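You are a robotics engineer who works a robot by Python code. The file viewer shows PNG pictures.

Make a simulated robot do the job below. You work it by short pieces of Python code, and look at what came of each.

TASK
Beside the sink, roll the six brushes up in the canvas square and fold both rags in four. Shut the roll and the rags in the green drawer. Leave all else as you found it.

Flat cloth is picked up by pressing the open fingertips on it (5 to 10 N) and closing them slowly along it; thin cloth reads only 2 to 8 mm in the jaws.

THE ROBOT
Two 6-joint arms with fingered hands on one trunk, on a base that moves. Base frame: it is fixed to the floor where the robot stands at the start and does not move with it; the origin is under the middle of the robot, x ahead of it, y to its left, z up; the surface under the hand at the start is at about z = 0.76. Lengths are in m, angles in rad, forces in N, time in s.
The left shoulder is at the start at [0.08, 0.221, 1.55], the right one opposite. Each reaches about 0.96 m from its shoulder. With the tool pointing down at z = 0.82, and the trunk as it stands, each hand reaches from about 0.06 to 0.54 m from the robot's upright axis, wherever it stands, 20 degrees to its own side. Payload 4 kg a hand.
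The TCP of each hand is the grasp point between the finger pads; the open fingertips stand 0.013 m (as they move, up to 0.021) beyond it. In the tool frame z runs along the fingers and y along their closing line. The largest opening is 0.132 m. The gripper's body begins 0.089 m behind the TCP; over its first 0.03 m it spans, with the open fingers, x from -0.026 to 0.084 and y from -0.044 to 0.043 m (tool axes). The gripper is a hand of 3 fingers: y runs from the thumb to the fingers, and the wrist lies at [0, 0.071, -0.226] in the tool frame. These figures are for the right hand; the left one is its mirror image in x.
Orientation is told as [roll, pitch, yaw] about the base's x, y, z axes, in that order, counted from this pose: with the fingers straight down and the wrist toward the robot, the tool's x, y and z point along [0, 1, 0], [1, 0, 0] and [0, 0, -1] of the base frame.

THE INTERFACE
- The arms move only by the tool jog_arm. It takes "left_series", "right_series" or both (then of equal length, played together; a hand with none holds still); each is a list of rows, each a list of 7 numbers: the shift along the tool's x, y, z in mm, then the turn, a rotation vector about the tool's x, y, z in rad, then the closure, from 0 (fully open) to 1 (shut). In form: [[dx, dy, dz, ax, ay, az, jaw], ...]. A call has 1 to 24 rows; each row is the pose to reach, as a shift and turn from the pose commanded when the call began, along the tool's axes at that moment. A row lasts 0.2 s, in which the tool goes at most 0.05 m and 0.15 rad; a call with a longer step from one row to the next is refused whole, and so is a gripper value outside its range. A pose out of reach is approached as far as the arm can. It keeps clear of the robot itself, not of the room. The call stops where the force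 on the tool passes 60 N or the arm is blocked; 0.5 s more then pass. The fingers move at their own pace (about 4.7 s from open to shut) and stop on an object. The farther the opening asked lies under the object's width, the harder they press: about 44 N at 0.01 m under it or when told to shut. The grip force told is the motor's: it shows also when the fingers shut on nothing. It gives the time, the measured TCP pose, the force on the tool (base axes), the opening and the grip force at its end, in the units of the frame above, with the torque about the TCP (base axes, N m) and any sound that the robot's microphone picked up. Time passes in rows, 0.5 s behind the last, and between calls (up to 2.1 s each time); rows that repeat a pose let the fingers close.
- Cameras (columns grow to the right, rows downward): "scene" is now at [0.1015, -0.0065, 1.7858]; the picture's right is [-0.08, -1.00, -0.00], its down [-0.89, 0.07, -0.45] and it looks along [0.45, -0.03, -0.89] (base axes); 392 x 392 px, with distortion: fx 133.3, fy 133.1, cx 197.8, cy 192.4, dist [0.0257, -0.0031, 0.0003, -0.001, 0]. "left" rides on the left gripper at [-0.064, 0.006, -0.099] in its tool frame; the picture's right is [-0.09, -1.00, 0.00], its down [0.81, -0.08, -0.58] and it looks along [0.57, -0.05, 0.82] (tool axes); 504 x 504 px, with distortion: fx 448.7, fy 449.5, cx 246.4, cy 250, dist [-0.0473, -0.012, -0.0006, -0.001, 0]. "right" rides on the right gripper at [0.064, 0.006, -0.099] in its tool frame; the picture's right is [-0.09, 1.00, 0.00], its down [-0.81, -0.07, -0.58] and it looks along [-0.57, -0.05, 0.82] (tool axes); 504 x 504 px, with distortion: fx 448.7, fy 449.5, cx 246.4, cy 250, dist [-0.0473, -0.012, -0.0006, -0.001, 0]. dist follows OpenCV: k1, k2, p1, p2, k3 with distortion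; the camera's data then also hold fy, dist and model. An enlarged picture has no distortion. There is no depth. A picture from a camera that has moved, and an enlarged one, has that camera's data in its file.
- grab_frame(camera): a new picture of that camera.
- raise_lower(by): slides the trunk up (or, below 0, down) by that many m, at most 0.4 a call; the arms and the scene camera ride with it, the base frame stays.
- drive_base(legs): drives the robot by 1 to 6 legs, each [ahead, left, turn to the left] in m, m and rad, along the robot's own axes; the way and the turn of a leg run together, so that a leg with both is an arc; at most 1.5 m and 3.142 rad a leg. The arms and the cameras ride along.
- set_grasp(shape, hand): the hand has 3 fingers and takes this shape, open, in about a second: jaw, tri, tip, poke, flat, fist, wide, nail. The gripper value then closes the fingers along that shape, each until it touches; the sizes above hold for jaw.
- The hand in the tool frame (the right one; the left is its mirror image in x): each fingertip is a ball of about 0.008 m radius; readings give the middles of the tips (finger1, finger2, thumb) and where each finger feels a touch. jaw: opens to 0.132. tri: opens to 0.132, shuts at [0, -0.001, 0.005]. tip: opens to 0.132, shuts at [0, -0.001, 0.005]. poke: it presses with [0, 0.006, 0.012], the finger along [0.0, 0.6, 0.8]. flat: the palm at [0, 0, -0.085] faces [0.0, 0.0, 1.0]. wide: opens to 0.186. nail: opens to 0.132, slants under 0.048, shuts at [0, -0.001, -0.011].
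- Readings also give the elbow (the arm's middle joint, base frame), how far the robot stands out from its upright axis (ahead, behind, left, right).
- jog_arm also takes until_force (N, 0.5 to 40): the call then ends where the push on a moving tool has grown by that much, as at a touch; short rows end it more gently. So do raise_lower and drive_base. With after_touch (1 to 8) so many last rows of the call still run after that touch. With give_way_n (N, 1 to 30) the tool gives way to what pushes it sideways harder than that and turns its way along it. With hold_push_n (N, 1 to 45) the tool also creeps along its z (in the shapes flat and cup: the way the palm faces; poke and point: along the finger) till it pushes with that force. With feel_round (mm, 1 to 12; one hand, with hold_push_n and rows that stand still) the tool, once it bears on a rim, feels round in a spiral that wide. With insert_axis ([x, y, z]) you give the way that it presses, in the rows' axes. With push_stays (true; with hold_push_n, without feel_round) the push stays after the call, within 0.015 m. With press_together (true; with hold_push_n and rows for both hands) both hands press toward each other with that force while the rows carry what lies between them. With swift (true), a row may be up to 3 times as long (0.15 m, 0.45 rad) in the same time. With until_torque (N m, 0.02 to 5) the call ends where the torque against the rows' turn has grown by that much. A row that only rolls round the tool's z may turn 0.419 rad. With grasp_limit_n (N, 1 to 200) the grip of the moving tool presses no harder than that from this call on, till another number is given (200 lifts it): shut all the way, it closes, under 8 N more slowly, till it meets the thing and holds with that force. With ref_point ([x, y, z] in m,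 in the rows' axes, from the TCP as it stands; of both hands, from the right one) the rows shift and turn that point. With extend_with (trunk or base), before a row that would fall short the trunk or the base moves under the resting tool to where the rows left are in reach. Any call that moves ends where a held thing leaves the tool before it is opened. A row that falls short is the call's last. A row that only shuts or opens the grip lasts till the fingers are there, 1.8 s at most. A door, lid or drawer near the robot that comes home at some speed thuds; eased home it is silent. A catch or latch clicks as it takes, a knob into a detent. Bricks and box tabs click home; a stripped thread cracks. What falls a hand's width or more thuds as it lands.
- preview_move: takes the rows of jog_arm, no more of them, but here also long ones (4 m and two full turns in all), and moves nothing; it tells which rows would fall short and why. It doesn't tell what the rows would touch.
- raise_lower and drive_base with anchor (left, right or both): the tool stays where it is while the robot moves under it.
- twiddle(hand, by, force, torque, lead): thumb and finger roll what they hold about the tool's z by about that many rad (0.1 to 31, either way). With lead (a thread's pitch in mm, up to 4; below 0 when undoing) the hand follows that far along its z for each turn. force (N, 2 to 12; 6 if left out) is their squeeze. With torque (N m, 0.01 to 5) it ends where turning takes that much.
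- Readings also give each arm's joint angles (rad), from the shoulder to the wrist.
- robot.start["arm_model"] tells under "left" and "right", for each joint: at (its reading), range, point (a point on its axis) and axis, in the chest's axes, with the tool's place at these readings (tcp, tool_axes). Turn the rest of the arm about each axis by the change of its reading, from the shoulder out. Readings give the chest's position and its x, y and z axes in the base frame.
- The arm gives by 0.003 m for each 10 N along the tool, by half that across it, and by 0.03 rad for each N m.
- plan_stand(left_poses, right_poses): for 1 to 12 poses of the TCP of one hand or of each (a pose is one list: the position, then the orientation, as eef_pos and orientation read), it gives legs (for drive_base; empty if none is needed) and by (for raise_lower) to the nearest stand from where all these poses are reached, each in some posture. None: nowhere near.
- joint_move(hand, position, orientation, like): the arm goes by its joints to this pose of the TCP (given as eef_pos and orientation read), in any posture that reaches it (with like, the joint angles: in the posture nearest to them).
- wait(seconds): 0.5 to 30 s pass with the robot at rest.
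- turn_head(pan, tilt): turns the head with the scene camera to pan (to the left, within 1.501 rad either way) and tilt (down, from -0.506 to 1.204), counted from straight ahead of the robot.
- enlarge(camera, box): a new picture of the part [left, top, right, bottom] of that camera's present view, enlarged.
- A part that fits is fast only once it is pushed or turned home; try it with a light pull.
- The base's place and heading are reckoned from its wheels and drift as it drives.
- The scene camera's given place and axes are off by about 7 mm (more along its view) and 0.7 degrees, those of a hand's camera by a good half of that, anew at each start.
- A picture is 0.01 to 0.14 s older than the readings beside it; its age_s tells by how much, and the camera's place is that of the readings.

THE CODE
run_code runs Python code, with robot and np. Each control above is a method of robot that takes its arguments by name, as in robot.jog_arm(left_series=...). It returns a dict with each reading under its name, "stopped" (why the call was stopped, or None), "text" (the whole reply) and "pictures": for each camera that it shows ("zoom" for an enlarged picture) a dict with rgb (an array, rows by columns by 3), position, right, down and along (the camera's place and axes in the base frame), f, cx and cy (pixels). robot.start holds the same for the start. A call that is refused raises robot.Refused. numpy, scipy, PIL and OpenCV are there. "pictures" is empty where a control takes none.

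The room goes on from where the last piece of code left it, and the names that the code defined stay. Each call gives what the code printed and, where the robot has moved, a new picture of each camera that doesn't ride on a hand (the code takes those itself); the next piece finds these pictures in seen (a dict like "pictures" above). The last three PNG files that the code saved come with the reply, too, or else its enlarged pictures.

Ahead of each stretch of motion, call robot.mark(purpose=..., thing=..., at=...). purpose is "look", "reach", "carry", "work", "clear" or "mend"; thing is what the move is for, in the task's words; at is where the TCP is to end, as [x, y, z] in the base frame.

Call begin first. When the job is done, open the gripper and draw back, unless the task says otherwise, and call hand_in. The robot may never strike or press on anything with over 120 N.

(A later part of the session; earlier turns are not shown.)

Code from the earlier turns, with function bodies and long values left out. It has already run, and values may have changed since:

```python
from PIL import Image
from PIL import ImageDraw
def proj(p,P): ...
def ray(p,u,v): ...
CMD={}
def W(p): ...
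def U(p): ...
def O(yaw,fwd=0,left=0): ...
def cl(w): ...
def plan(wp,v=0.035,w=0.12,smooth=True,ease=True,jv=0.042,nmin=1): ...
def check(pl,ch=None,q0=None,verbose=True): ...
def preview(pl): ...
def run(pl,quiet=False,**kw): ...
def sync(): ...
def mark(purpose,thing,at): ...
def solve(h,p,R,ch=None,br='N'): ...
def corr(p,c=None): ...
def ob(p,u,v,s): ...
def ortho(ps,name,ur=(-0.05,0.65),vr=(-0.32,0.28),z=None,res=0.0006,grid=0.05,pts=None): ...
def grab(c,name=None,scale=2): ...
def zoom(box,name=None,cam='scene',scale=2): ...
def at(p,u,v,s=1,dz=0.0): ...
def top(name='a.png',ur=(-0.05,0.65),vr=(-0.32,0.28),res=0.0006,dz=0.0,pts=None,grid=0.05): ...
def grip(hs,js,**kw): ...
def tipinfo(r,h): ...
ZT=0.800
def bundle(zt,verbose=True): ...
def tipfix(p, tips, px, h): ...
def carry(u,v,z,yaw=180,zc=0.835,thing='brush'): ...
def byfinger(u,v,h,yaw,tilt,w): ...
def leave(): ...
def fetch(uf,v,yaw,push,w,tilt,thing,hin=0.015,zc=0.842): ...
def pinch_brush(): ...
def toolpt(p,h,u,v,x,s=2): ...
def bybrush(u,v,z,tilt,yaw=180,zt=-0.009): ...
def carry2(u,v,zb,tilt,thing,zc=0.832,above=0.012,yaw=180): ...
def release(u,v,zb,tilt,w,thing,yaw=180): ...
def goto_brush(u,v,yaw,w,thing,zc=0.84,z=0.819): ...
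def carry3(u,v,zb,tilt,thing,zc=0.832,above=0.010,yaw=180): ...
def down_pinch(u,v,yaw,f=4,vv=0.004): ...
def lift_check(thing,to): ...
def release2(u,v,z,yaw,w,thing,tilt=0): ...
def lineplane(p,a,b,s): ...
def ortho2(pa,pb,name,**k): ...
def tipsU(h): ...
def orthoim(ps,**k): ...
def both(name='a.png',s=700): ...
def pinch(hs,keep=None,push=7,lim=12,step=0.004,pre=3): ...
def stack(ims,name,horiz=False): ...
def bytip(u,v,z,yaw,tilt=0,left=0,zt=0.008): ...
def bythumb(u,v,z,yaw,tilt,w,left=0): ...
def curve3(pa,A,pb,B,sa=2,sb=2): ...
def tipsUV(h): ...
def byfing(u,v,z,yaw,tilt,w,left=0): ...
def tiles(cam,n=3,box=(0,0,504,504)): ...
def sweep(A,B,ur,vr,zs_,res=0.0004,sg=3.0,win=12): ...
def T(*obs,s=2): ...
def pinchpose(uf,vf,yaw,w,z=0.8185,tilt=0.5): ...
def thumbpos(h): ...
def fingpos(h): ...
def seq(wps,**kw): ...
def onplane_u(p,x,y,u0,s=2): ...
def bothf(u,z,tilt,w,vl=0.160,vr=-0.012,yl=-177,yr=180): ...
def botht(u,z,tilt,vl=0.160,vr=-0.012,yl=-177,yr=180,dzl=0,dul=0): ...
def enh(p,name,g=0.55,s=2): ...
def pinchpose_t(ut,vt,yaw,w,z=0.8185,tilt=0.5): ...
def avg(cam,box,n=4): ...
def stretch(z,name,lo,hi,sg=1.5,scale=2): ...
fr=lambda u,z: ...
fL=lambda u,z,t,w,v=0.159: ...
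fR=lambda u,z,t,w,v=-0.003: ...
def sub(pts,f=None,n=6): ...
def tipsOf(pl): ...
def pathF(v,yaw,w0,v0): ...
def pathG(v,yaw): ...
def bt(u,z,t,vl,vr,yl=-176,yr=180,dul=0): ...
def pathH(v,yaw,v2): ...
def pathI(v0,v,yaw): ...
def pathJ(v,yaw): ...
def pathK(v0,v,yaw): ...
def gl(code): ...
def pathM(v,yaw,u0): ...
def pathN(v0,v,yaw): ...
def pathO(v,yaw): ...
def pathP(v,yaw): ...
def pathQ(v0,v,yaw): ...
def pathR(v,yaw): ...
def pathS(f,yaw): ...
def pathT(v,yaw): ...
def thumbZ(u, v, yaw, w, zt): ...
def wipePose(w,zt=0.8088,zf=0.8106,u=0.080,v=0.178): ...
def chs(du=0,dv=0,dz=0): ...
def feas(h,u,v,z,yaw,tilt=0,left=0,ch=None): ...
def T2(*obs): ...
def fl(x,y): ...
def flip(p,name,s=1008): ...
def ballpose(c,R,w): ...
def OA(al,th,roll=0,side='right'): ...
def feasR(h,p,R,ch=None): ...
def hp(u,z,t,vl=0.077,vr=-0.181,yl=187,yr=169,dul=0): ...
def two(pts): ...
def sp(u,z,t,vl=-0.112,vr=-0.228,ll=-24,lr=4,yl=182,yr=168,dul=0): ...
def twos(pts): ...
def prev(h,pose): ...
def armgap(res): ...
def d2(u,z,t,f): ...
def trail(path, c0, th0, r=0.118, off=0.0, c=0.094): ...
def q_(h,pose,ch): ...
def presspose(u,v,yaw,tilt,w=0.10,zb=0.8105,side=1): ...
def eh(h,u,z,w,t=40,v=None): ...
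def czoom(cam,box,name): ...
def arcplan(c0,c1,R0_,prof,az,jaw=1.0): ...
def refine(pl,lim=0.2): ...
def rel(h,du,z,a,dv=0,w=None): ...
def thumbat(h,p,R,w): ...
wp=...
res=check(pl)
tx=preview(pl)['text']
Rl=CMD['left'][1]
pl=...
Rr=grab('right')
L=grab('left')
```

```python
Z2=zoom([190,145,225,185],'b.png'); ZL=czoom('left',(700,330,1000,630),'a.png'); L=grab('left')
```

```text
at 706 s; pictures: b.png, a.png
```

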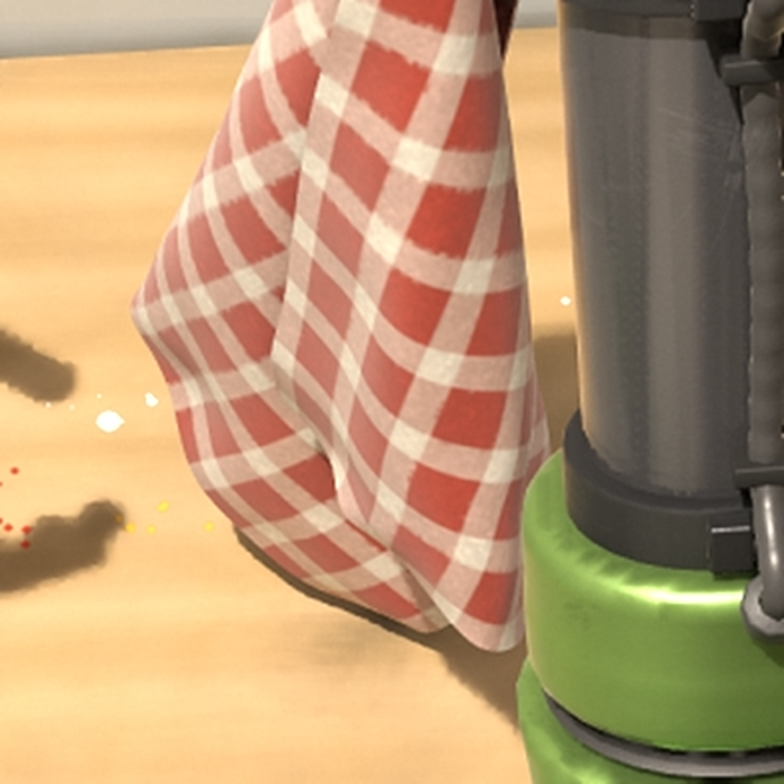

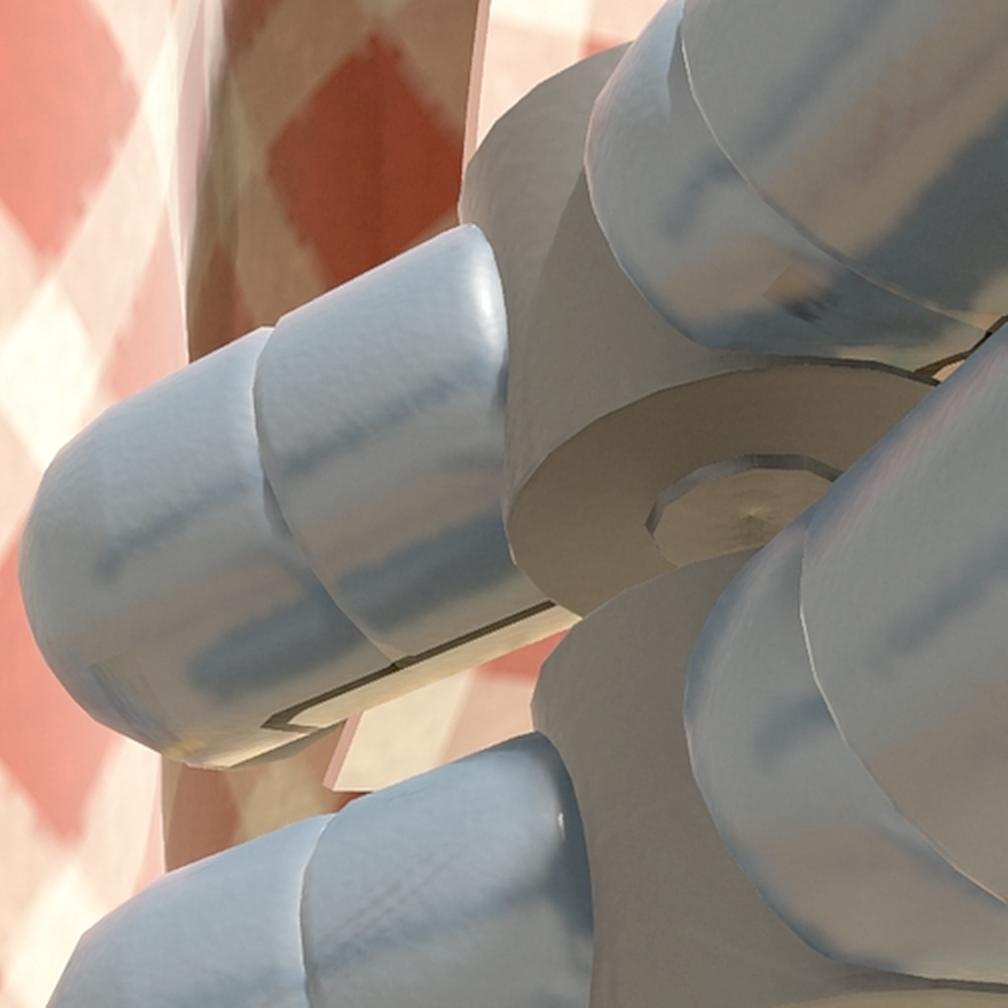

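```python
print(T2((ZL,*fl(326,788),2),(Z2,272,360,2)))
curve3(L,[fl(840,380),fl(860,200),fl(885,10)],Z2,[(272,360),(283,290),(295,200),(312,100),(330,0)])
for p in [(300,410),(335,470),(390,550),(450,625),(490,650)]:
    print(p,[np.round(at(Z2,*p,2,z-ZT),3).tolist() for z in (0.91,0.925)])
```

```text
(array([ 0.3235, -0.0708,  0.9472]), [[26.6, 23.6], [-0.9, 8.1]])
(167, 627) [([0.3122, -0.071, 0.9891], [279.0, 317.0], np.float64(0.1))]
(147, 807) [([0.3091, -0.0731, 1.0333], [292.0, 223.0], np.float64(0.3)), ([0.3092, -0.0731, 1.0334], [292.0, 222.0], np.float64(0.3))]
(122, 997) [([0.3044, -0.0758, 1.0826], [311.0, 108.0], np.float64(0.1))]
(300, 410) [[0.338, -0.083, 0.91], [0.327, -0.081, 0.925]]
(335, 470) [[0.313, -0.092, 0.91], [0.302, -0.09, 0.925]]
(390, 550) [[0.28, -0.106, 0.91], [0.27, -0.104, 0.925]]
(450, 625) [[0.251, -0.122, 0.91], [0.241, -0.12, 0.925]]
(490, 650) [[0.24, -0.134, 0.91], [0.231, -0.131, 0.925]]
at 706 s; pictures: none, as the robot has not moved
```

```python
Z3=zoom([198,160,214,176]); im=Image.fromarray(Z3['rgb']).resize((1176,1176),Image.LANCZOS); d=ImageDraw.Draw(im)
q=corr(ZL); x,y=fl(326,788); o=q['position']; dr=ray(q,(x+.5)/2-.5,(y+.5)/2-.5); dr=np.array(dr[-1] if isinstance(dr,tuple) else dr)
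for t in np.arange(0.19,0.27,0.01):
    X=o+dr/np.linalg.norm(dr)*t; a=np.array(proj(corr(Z3),X)).ravel()*3+1; d.ellipse([a[0]-3,a[1]-3,a[0]+3,a[1]+3],fill=(0,0,255)); print(round(t,2),np.round(U(X),4),np.round(a))
im.save('a.png')
```

```text
0.19 [ 0.3253 -0.0368  0.9455] [ 90. 417.]
0.2 [ 0.3237 -0.0467  0.9451] [168. 425.]
0.21 [ 0.322  -0.0565  0.9446] [247. 433.]
0.22 [ 0.3203 -0.0664  0.9442] [325. 441.]
0.23 [ 0.3187 -0.0762  0.9438] [403. 448.]
0.24 [ 0.317  -0.0861  0.9433] [482. 456.]
0.25 [ 0.3153 -0.0959  0.9429] [560. 464.]
0.26 [ 0.3136 -0.1058  0.9425] [639. 472.]
0.27 [ 0.312  -0.1156  0.942 ] [717. 480.]
at 706 s; pictures: a.png
```

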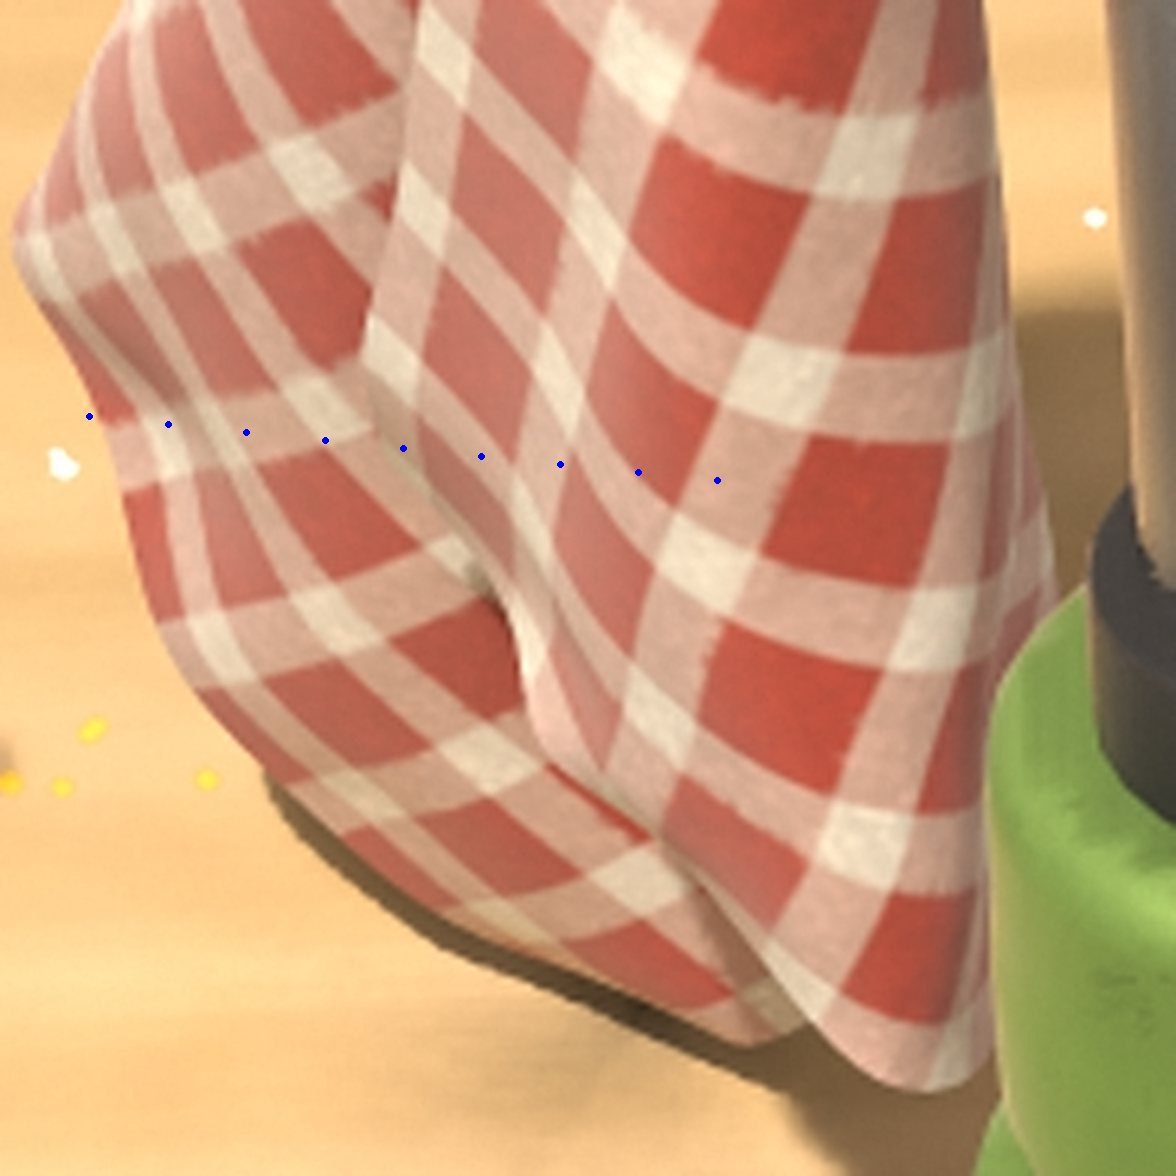

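```python
L=grab('left'); flip(L,'b.png')
im=Image.fromarray(Z3['rgb']).resize((1176,1176),Image.LANCZOS); d=ImageDraw.Draw(im); q=corr(L); o=q['position']
cols=[(0,0,255),(0,160,0),(0,0,0),(255,0,255),(0,200,200)]
for (px,py),c in zip([(565,640),(650,718),(705,440),(635,355),(755,500)],cols):
    x,y=fl(px,py); dr=ray(q,(x+.5)/2-.5,(y+.5)/2-.5); dr=np.array(dr[-1] if isinstance(dr,tuple) else dr); dr/=np.linalg.norm(dr); out=[]
    for t in np.arange(0.17,0.25,0.01):
        X=o+dr*t; a=np.array(proj(corr(Z3),X)).ravel()*3+1; d.ellipse([a[0]-4,a[1]-4,a[0]+4,a[1]+4],fill=c); out.append((np.round(U(X),3).tolist(),np.round(a).astype(int).tolist()))
    print((px,py),out)
im.save('a.png')
```

```text
(565, 640) [([0.37, -0.017, 0.93], [-81, 231]), ([0.371, -0.027, 0.928], [-6, 229]), ([0.371, -0.037, 0.927], [68, 227]), ([0.372, -0.047, 0.926], [142, 225]), ([0.373, -0.057, 0.924], [215, 223]), ([0.374, -0.067, 0.923], [288, 221]), ([0.375, -0.077, 0.921], [361, 219]), ([0.375, -0.087, 0.92], [434, 217])]
(650, 718) [([0.353, -0.016, 0.917], [-84, 393]), ([0.353, -0.025, 0.915], [-10, 400]), ([0.353, -0.035, 0.913], [64, 407]), ([0.353, -0.045, 0.911], [137, 414]), ([0.353, -0.055, 0.908], [210, 422]), ([0.352, -0.064, 0.906], [282, 429]), ([0.352, -0.074, 0.904], [354, 436]), ([0.352, -0.084, 0.902], [426, 443])]
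(705, 440) [([0.346, -0.019, 0.969], [-69, 174]), ([0.346, -0.029, 0.969], [11, 168]), ([0.345, -0.039, 0.97], [90, 163]), ([0.345, -0.049, 0.971], [170, 157]), ([0.344, -0.058, 0.972], [250, 152]), ([0.343, -0.068, 0.973], [330, 146]), ([0.343, -0.078, 0.974], [411, 141]), ([0.342, -0.088, 0.975], [491, 135])]
(635, 355) [([0.36, -0.017, 0.984], [-93, 7]), ([0.36, -0.027, 0.985], [-14, -9]), ([0.361, -0.037, 0.987], [65, -24]), ([0.361, -0.047, 0.989], [144, -40]), ([0.361, -0.056, 0.991], [224, -55]), ([0.361, -0.066, 0.992], [304, -71]), ([0.361, -0.076, 0.994], [384, -87]), ([0.361, -0.086, 0.996], [464, -103])]
(755, 500) [([0.337, -0.018, 0.958], [-64, 290]), ([0.336, -0.028, 0.958], [15, 291]), ([0.334, -0.038, 0.959], [95, 293]), ([0.333, -0.048, 0.959], [174, 294]), ([0.332, -0.058, 0.959], [254, 296]), ([0.331, -0.068, 0.959], [334, 297]), ([0.33, -0.078, 0.96], [413, 299]), ([0.328, -0.088, 0.96], [493, 300])]
at 706 s; pictures: b.png, a.png
```

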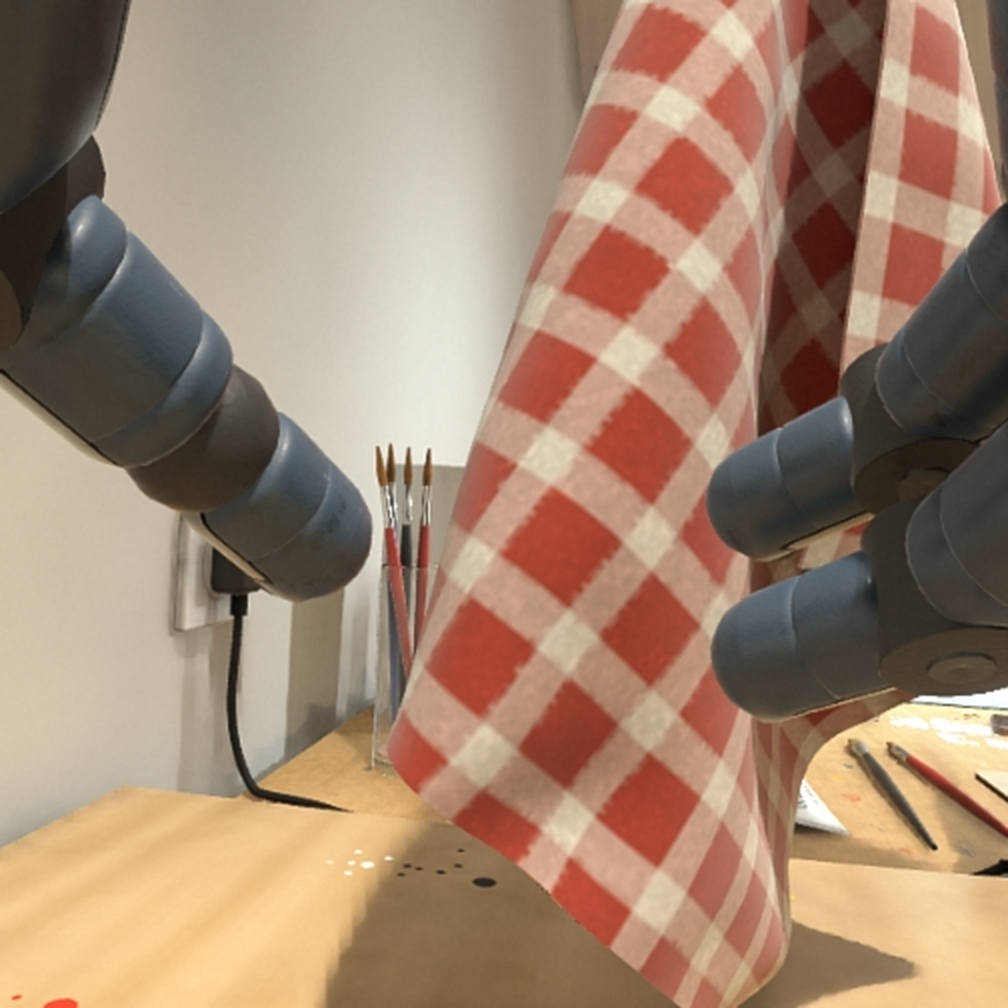

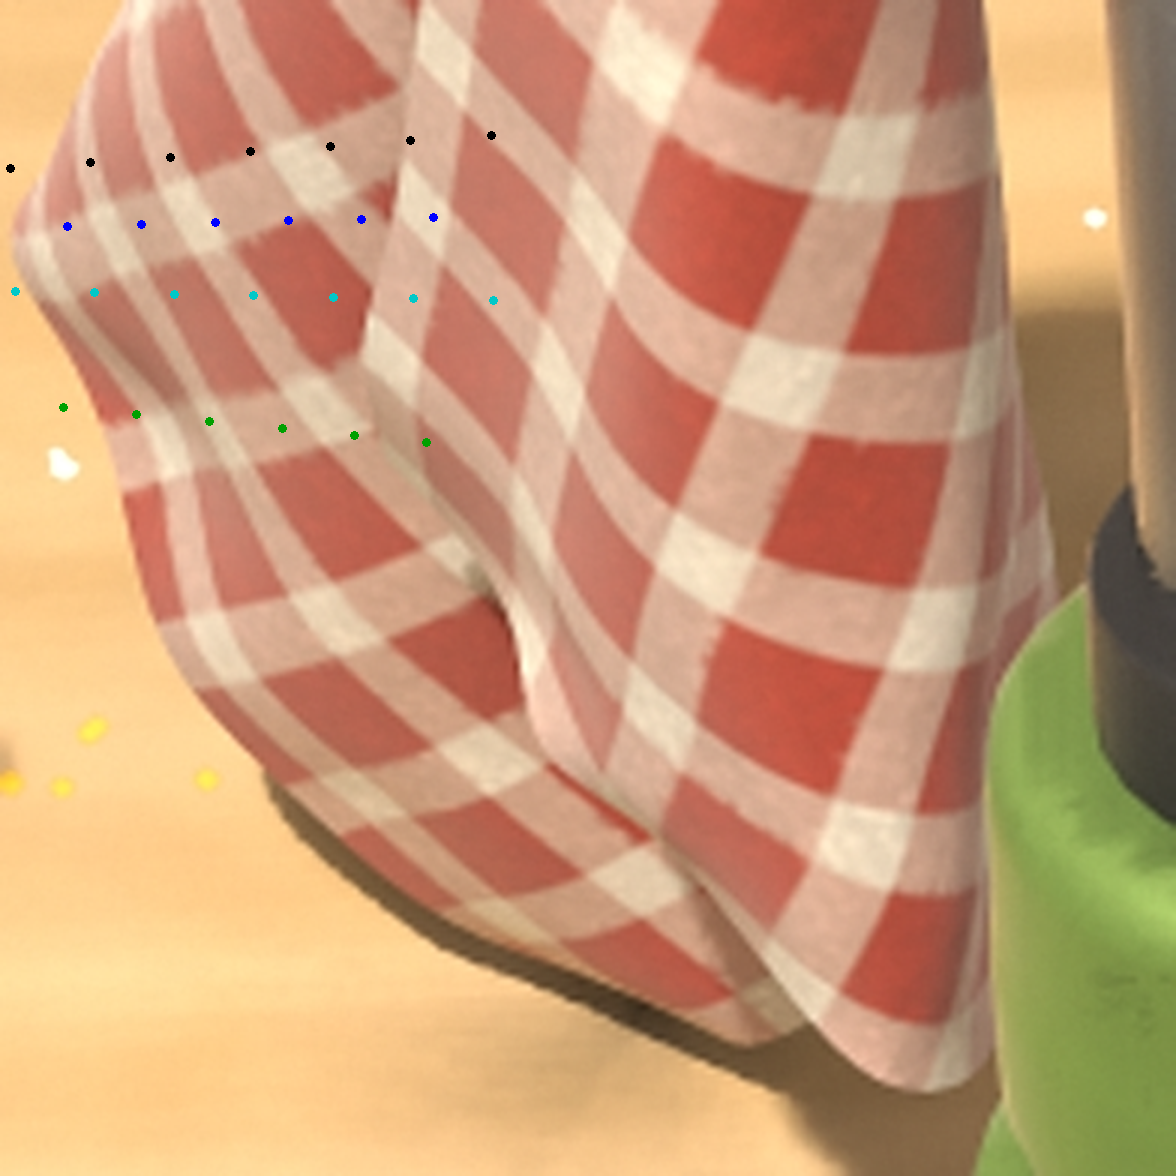

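```python
for yaw in (176,182,186): print(yaw,feas('right',0.245,-0.075,1.165,yaw,24))
wp={'right':[(W([0.29,-0.11,1.175]),O(170,23),1.0),(W([0.245,-0.075,1.165]),O(182,24),1.0)],
    'left':[(W([0.33,0.06,0.945]),O(184,5,-55),cl(0.045)),(W([0.275,0.075,0.93]),O(184,3,-55),cl(0.045))]}
pl=plan(wp,v=0.022,w=0.09); res=check(pl); print(armgap(res)); tx=preview(pl)['text']; print(tx[:30])
if tx.startswith('every'):
    mark('reach','second corner of the red rag',W([0.26,-0.02,0.92]))
    run(pl)
```

```text
176 (0.09, 1.05)
182 (0.0, 1.05)
186 (-0.05, 1.05)
right 6 rows; maxerr 0.0002 bad [] maxdq 0.05 minmargin 0.00 qend [-0.42  0.39  0.    2.33 -0.35 -1.63 -3.  ] elbow zmin 1.05
left 6 rows; maxerr 0.0001 bad [] maxdq 0.07 minmargin 0.10 qend [ 0.08  0.13  0.    1.69  0.83 -1.05 -2.91] elbow zmin 1.01
min wrist dist 0.449
0.343
every row is in reach
left fingertips at the last pose, as now bent (base frame): [[0.559, 0.006, 0.917], [0.562, -0.007, 0.936], [0.62, 0.012, 0.927]]
right fingertips at the last pose, as now bent (base frame): [[0.582, -0.157, 1.158], [0.576, -0.133, 1.156], [0.587, -0.143, 1.162]]
every row is in reach
left fin
left joints allow a turn about the tool's z of: [0.0, -1.745] | right joints allow a turn about the tool's z of: [1.047, 0.0]
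right uvz [ 0.2463 -0.0756  1.1649] rpy [   0.9   23.7 -177.9] F [-0.5, 1.6, -0.6] w 0.0 g 11.7 q [-0.424, 0.389, 0.0, 2.334, -0.353, -1.635, -2.998]
left uvz [0.2736 0.0749 0.9291] rpy [  55.2   -0.3 -176.3] F [-0.4, -0.9, -0.1] w 0.0438 g 0.1 q [0.087, 0.115, 0.0, 1.705, 0.834, -1.045, -2.915]
t 707.9 stopped None chest [0.0206, -0.1372, 1.3797]
at 708 s; pictures: scene
```

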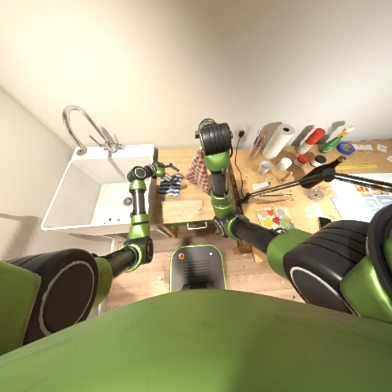

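```python
L=grab('left'); flip(L,'a.png'); Z2=zoom([175,145,225,195],'b.png')
```

```text
at 709 s; pictures: a.png, b.png
```

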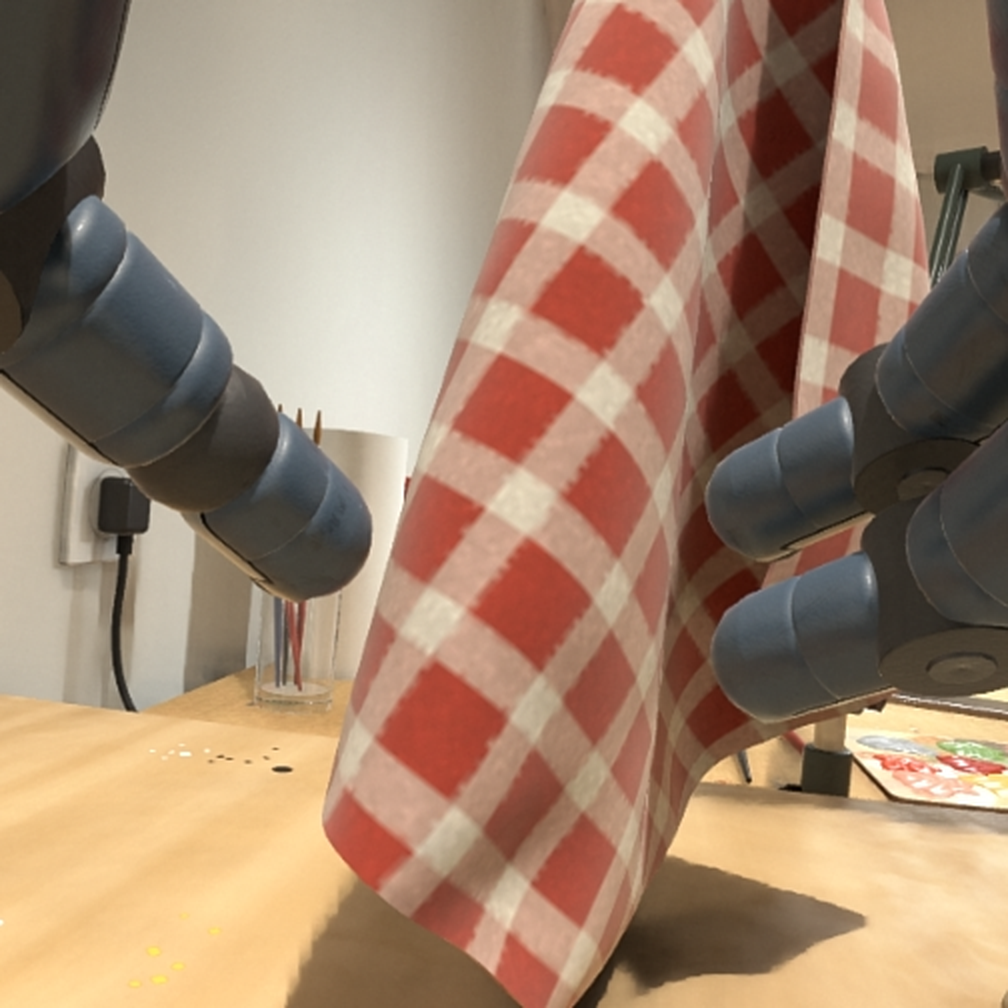

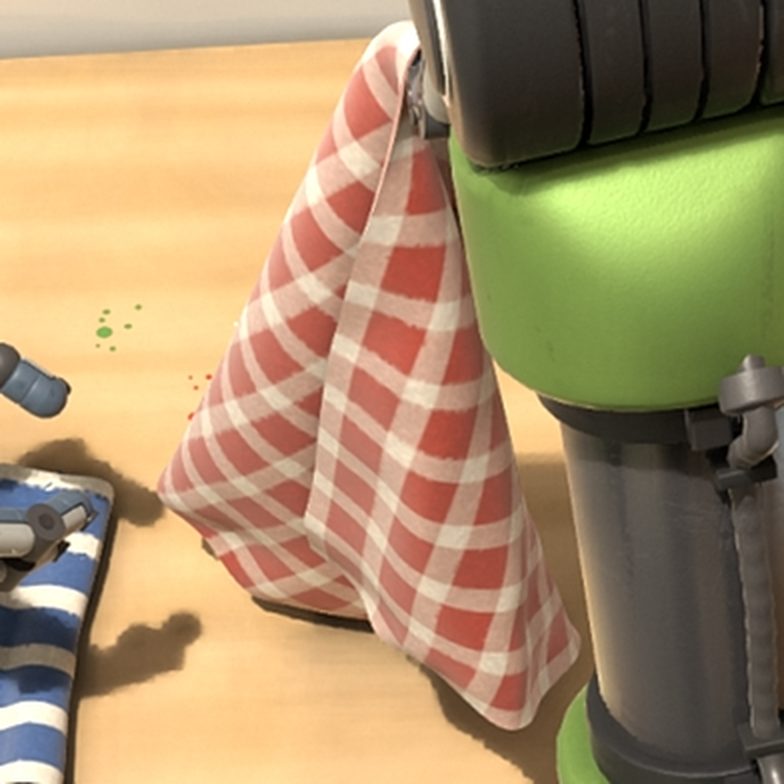

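```python
ZL=czoom('left',(640,440,900,700),'a.png')
Z3=zoom([188,170,204,186],'b.png',scale=3)
curve3(L,[fl(765,585),fl(793,420),fl(810,260),fl(830,100)],Z2,[(312,560),(305,530),(313,470),(322,400),(340,310),(362,240)])
```

```text
(242, 422) [([0.2292, -0.0226, 0.92], [309.0, 548.0], np.float64(0.0))]
(214, 587) [([0.2261, -0.023, 0.9587], [309.0, 499.0], np.float64(0.0))]
(197, 747) [([0.2245, -0.0261, 0.9969], [317.0, 442.0], np.float64(0.2)), ([0.2246, -0.0261, 0.997], [317.0, 442.0], np.float64(0.2))]
(177, 907) [([0.2221, -0.0297, 1.0373], [326.0, 378.0], np.float64(0.1))]
at 711 s; pictures: a.png, b.png
```

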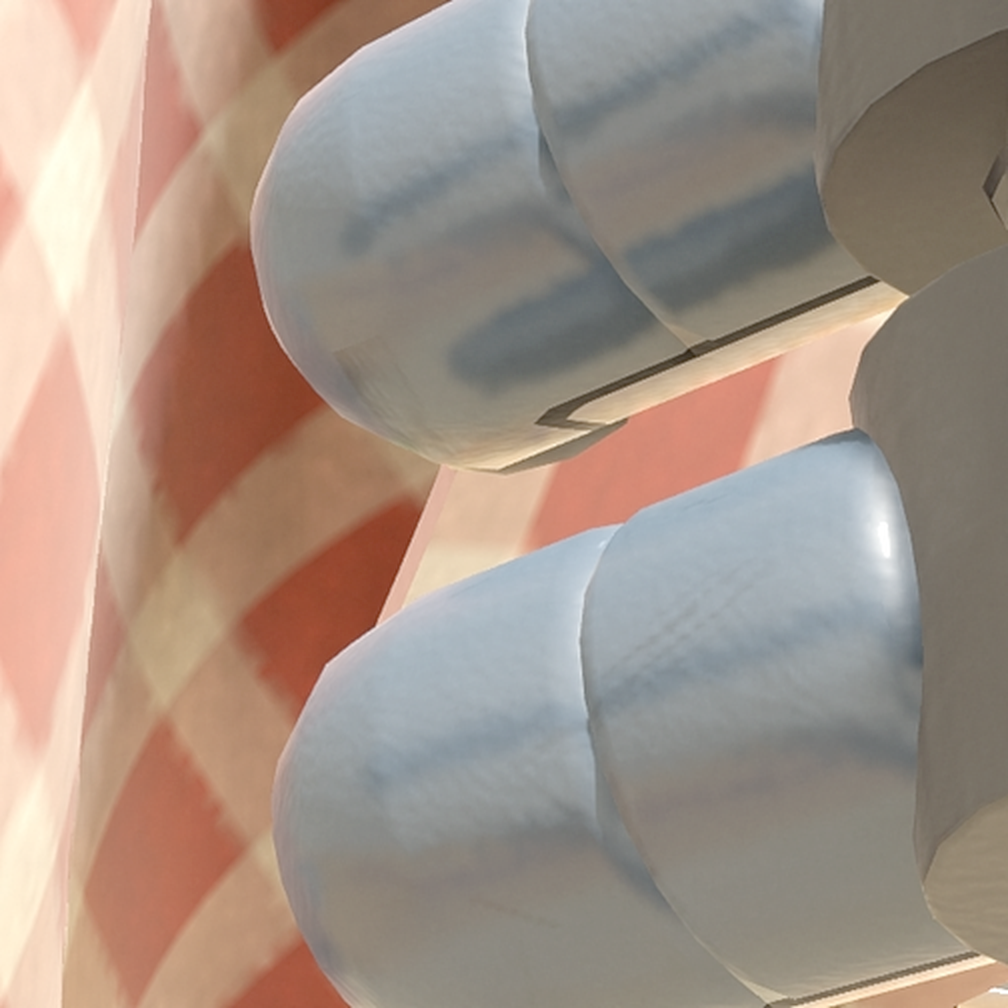

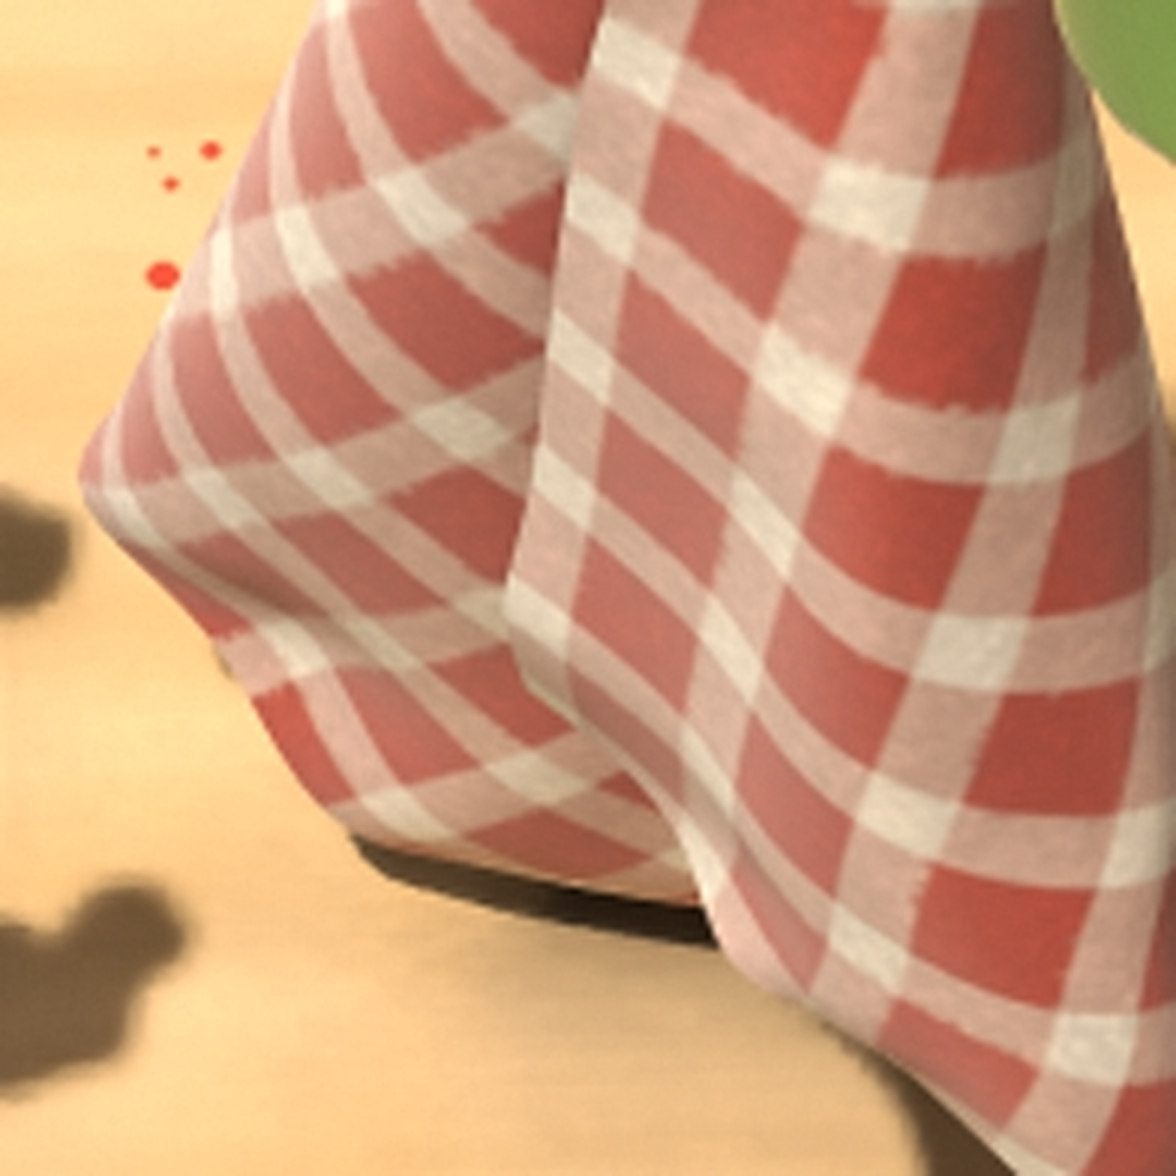

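```python
L=grab('left'); flip(L,'a.png')
for a in [(843,130),(828,243),(815,362),(885,160),(897,272)]:
    best=sorted([(np.abs(T2((L,*fl(*a),2),(Z3,*b,3))[1]).sum(),b,T2((L,*fl(*a),2),(Z3,*b,3))[0]) for b in [(640,60),(600,220),(580,355),(560,490),(540,625),(865,205),(800,380),(762,520),(730,650),(705,775)] if (b[0]<660)==(a[0]<860)],key=lambda x:x[0])[0]
    print(a,best)
curve3(ZL,[fl(447,470),fl(382,622)],Z3,[(535,450),(508,590),(512,645),(528,688),(560,712)],2,3)
```

```text
(843, 130) (np.float64(0.30000000000000004), (600, 220), array([ 0.218 , -0.0317,  1.0309]))
(828, 243) (np.float64(1.0), (580, 355), array([ 0.2202, -0.0295,  1.0024]))
(815, 362) (np.float64(1.7000000000000002), (560, 490), array([ 0.2216, -0.0271,  0.9733]))
(885, 160) (np.float64(20.1), (800, 380), array([ 0.2002, -0.0515,  1.0301]))
(897, 272) (np.float64(2.8), (762, 520), array([ 0.1983, -0.0481,  1.0013]))
(560, 537) [([0.2321, -0.0214, 0.9255], [512.0, 640.0], np.float64(0.1))]
(625, 385) [([0.235, -0.0222, 0.916], [518.0, 661.0], np.float64(0.1))]
at 711 s; pictures: a.png
```

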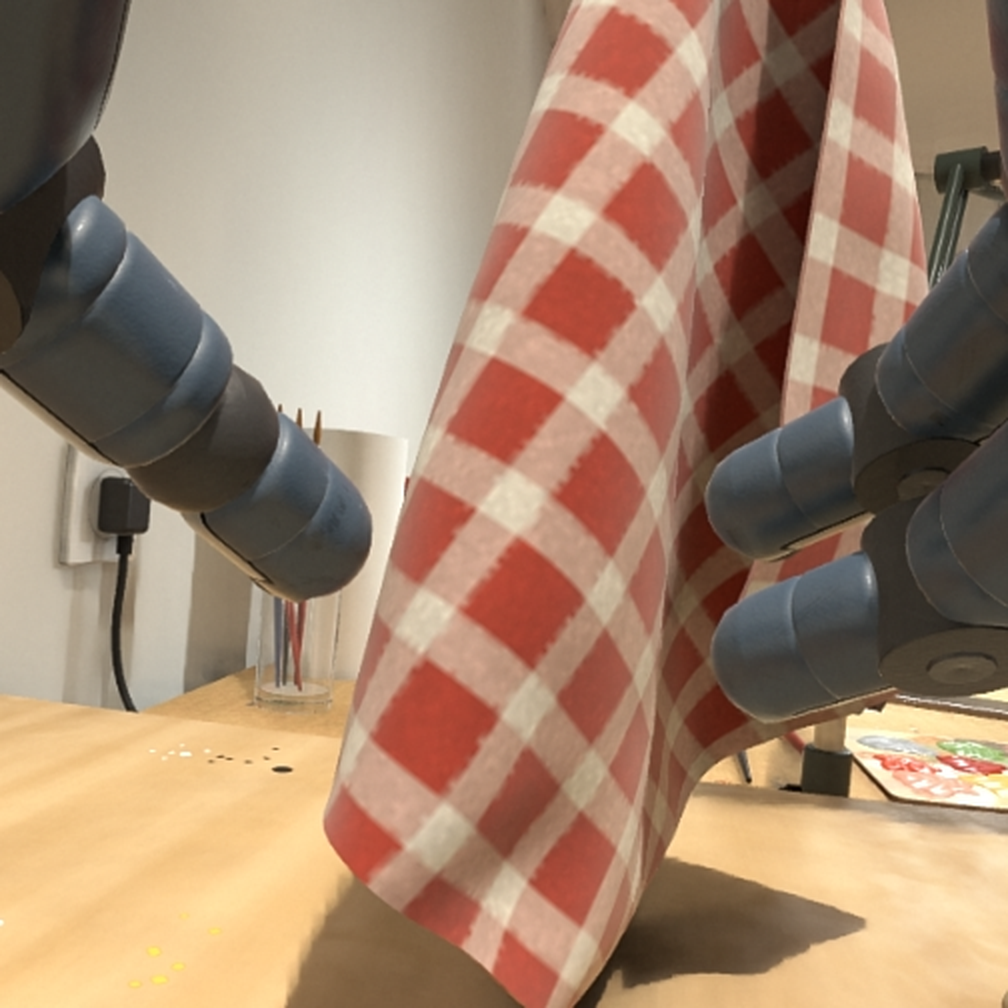

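```python
Rg=OA(-93,58,side='left')
wp={'left':[thumbat('left',[0.268,0.035,0.927],O(182,0,-57),0.034),thumbat('left',[0.252,-0.012,0.926],Rg,0.024)]}
pl=plan(wp,v=0.02,w=0.09); res=check(pl); print(preview(pl)['text'][:30])
run(pl)
print([np.round(t,4) for t in tipsU('left')])
L=grab('left'); flip(L,'a.png'); Z3=zoom([182,166,206,190],'b.png',scale=3)
```

```text
left 6 rows; maxerr 0.0001 bad [] maxdq 0.04 minmargin 0.10 qend [-0.08  0.06  0.    1.73  0.86 -0.98 -2.89] elbow zmin 1.01
every row is in reach
left fingertips at the last pose, as now bent (base frame): [[0.526, -0.078, 0.914], [0.527, -0.091, 0.934], [0.587, -0.079, 0.925]]
every row is in reach
left fin
left joints allow a turn about the tool's z of: [0.0, -1.745]
left uvz [ 0.2298 -0.0071  0.9274] rpy [ 58.    0.  176.9] F [-0.8, -1.3, -1.5] w 0.0246 g 0.1 q [-0.077, 0.052, 0.0, 1.747, 0.859, -0.986, -2.892]
t 712.8 stopped None chest [0.0204, -0.1375, 1.3797]
[array([ 0.2112, -0.0028,  0.9143]), array([ 0.2101, -0.0161,  0.9343]), array([ 0.2477, -0.0102,  0.9254])]
at 713 s; pictures: scene, a.png, b.png
```

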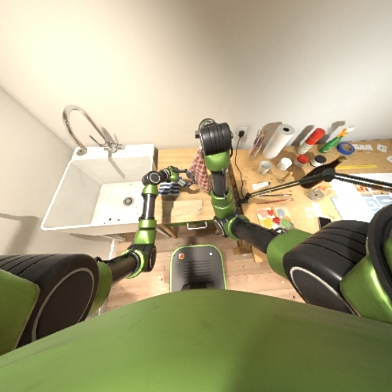

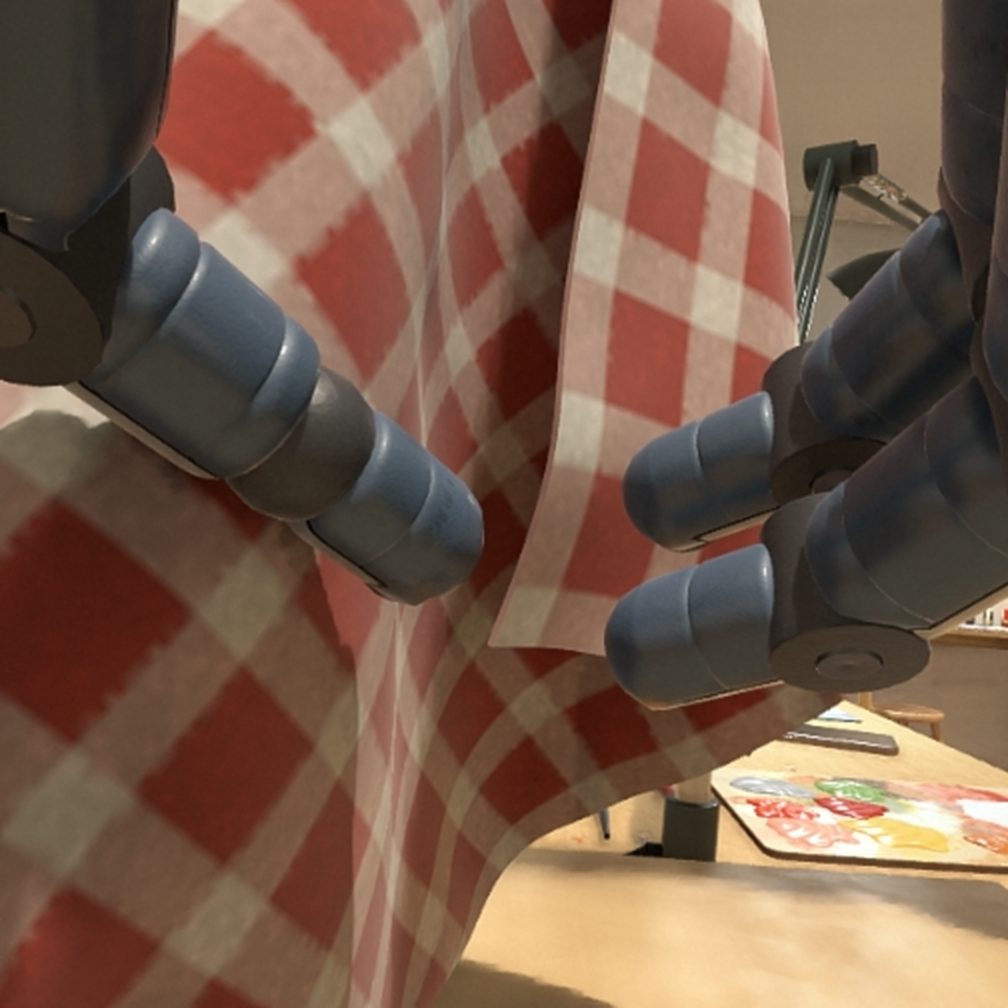

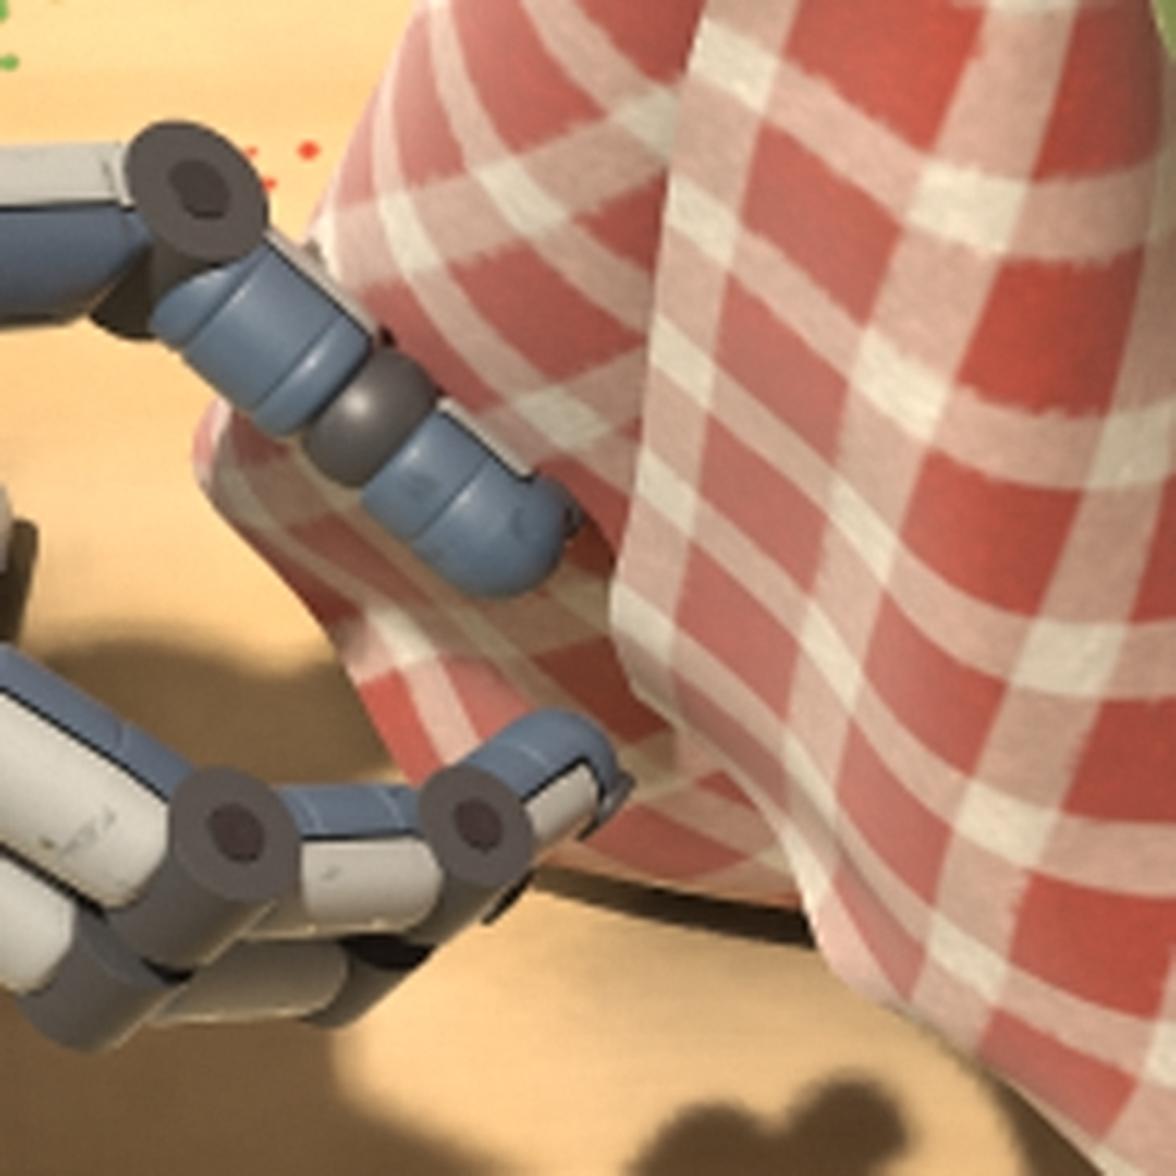

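```python
print(T2((L,*fl(490,646),2),(Z3,635,692,3)))
curve3(L,[fl(525,540),fl(552,440)],Z3,[(635,692),(615,645),(610,590),(635,480)],2,3)
for t,p in zip(tipsU('left'),[None,None,None]):
    a=np.array(proj(corr(L),W(t))).ravel(); b=np.array(proj(corr(Z3),W(t))).ravel(); print(np.round(t,4), np.round(1007-(a*2+.5)), np.round(b*3+1))
print(np.round(U(CMD['left'][0]),4))
```

```text
(array([ 0.2341, -0.0246,  0.9115]), [[-2.4, -1.8], [-0.1, -2.3]])
(482, 467) [([0.231, -0.0221, 0.928], [614.0, 636.0], np.float64(0.1))]
(455, 567) [([0.2283, -0.0217, 0.9428], [610.0, 589.0], np.float64(0.1))]
[ 0.2112 -0.0028  0.9143] [676. 662.] [471. 842.]
[ 0.2101 -0.0161  0.9343] [678. 507.] [576. 758.]
[ 0.2477 -0.0102  0.9254] [398. 548.] [510. 539.]
[ 0.2314 -0.0075  0.9281]
at 713 s; pictures: none, as the robot has not moved
```

```python
wp={'left':[thumbat('left',[0.246,-0.028,0.928],Rg,0.024),thumbat('left',[0.2275,-0.0425,0.928],Rg,0.022)]}
pl=plan(wp,v=0.011,w=0.09); res=check(pl)
run(pl)
print([np.round(t,4) for t in tipsU('left')])
L=grab('left'); flip(L,'a.png'); Z3=zoom([184,166,208,190],'b.png',scale=3)
```

```text
left 5 rows; maxerr 0.0002 bad [] maxdq 0.02 minmargin 0.12 qend [-0.16  0.01  0.    1.8   0.79 -0.93 -2.81] elbow zmin 1.01
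left joints allow a turn about the tool's z of: [0.0, -1.745]
left uvz [ 0.2064 -0.0377  0.9291] rpy [ 58.    0.4 177. ] F [-0.5, -0.5, -1.0] w 0.0224 g 0.1 q [-0.162, 0.0, 0.0, 1.81, 0.798, -0.925, -2.82]
t 715.4 stopped None chest [0.0201, -0.1376, 1.3797]
[array([ 0.1879, -0.0335,  0.9159]), array([ 0.187 , -0.0477,  0.9365]), array([ 0.2264, -0.0422,  0.9267])]
at 716 s; pictures: scene, a.png, b.png
```

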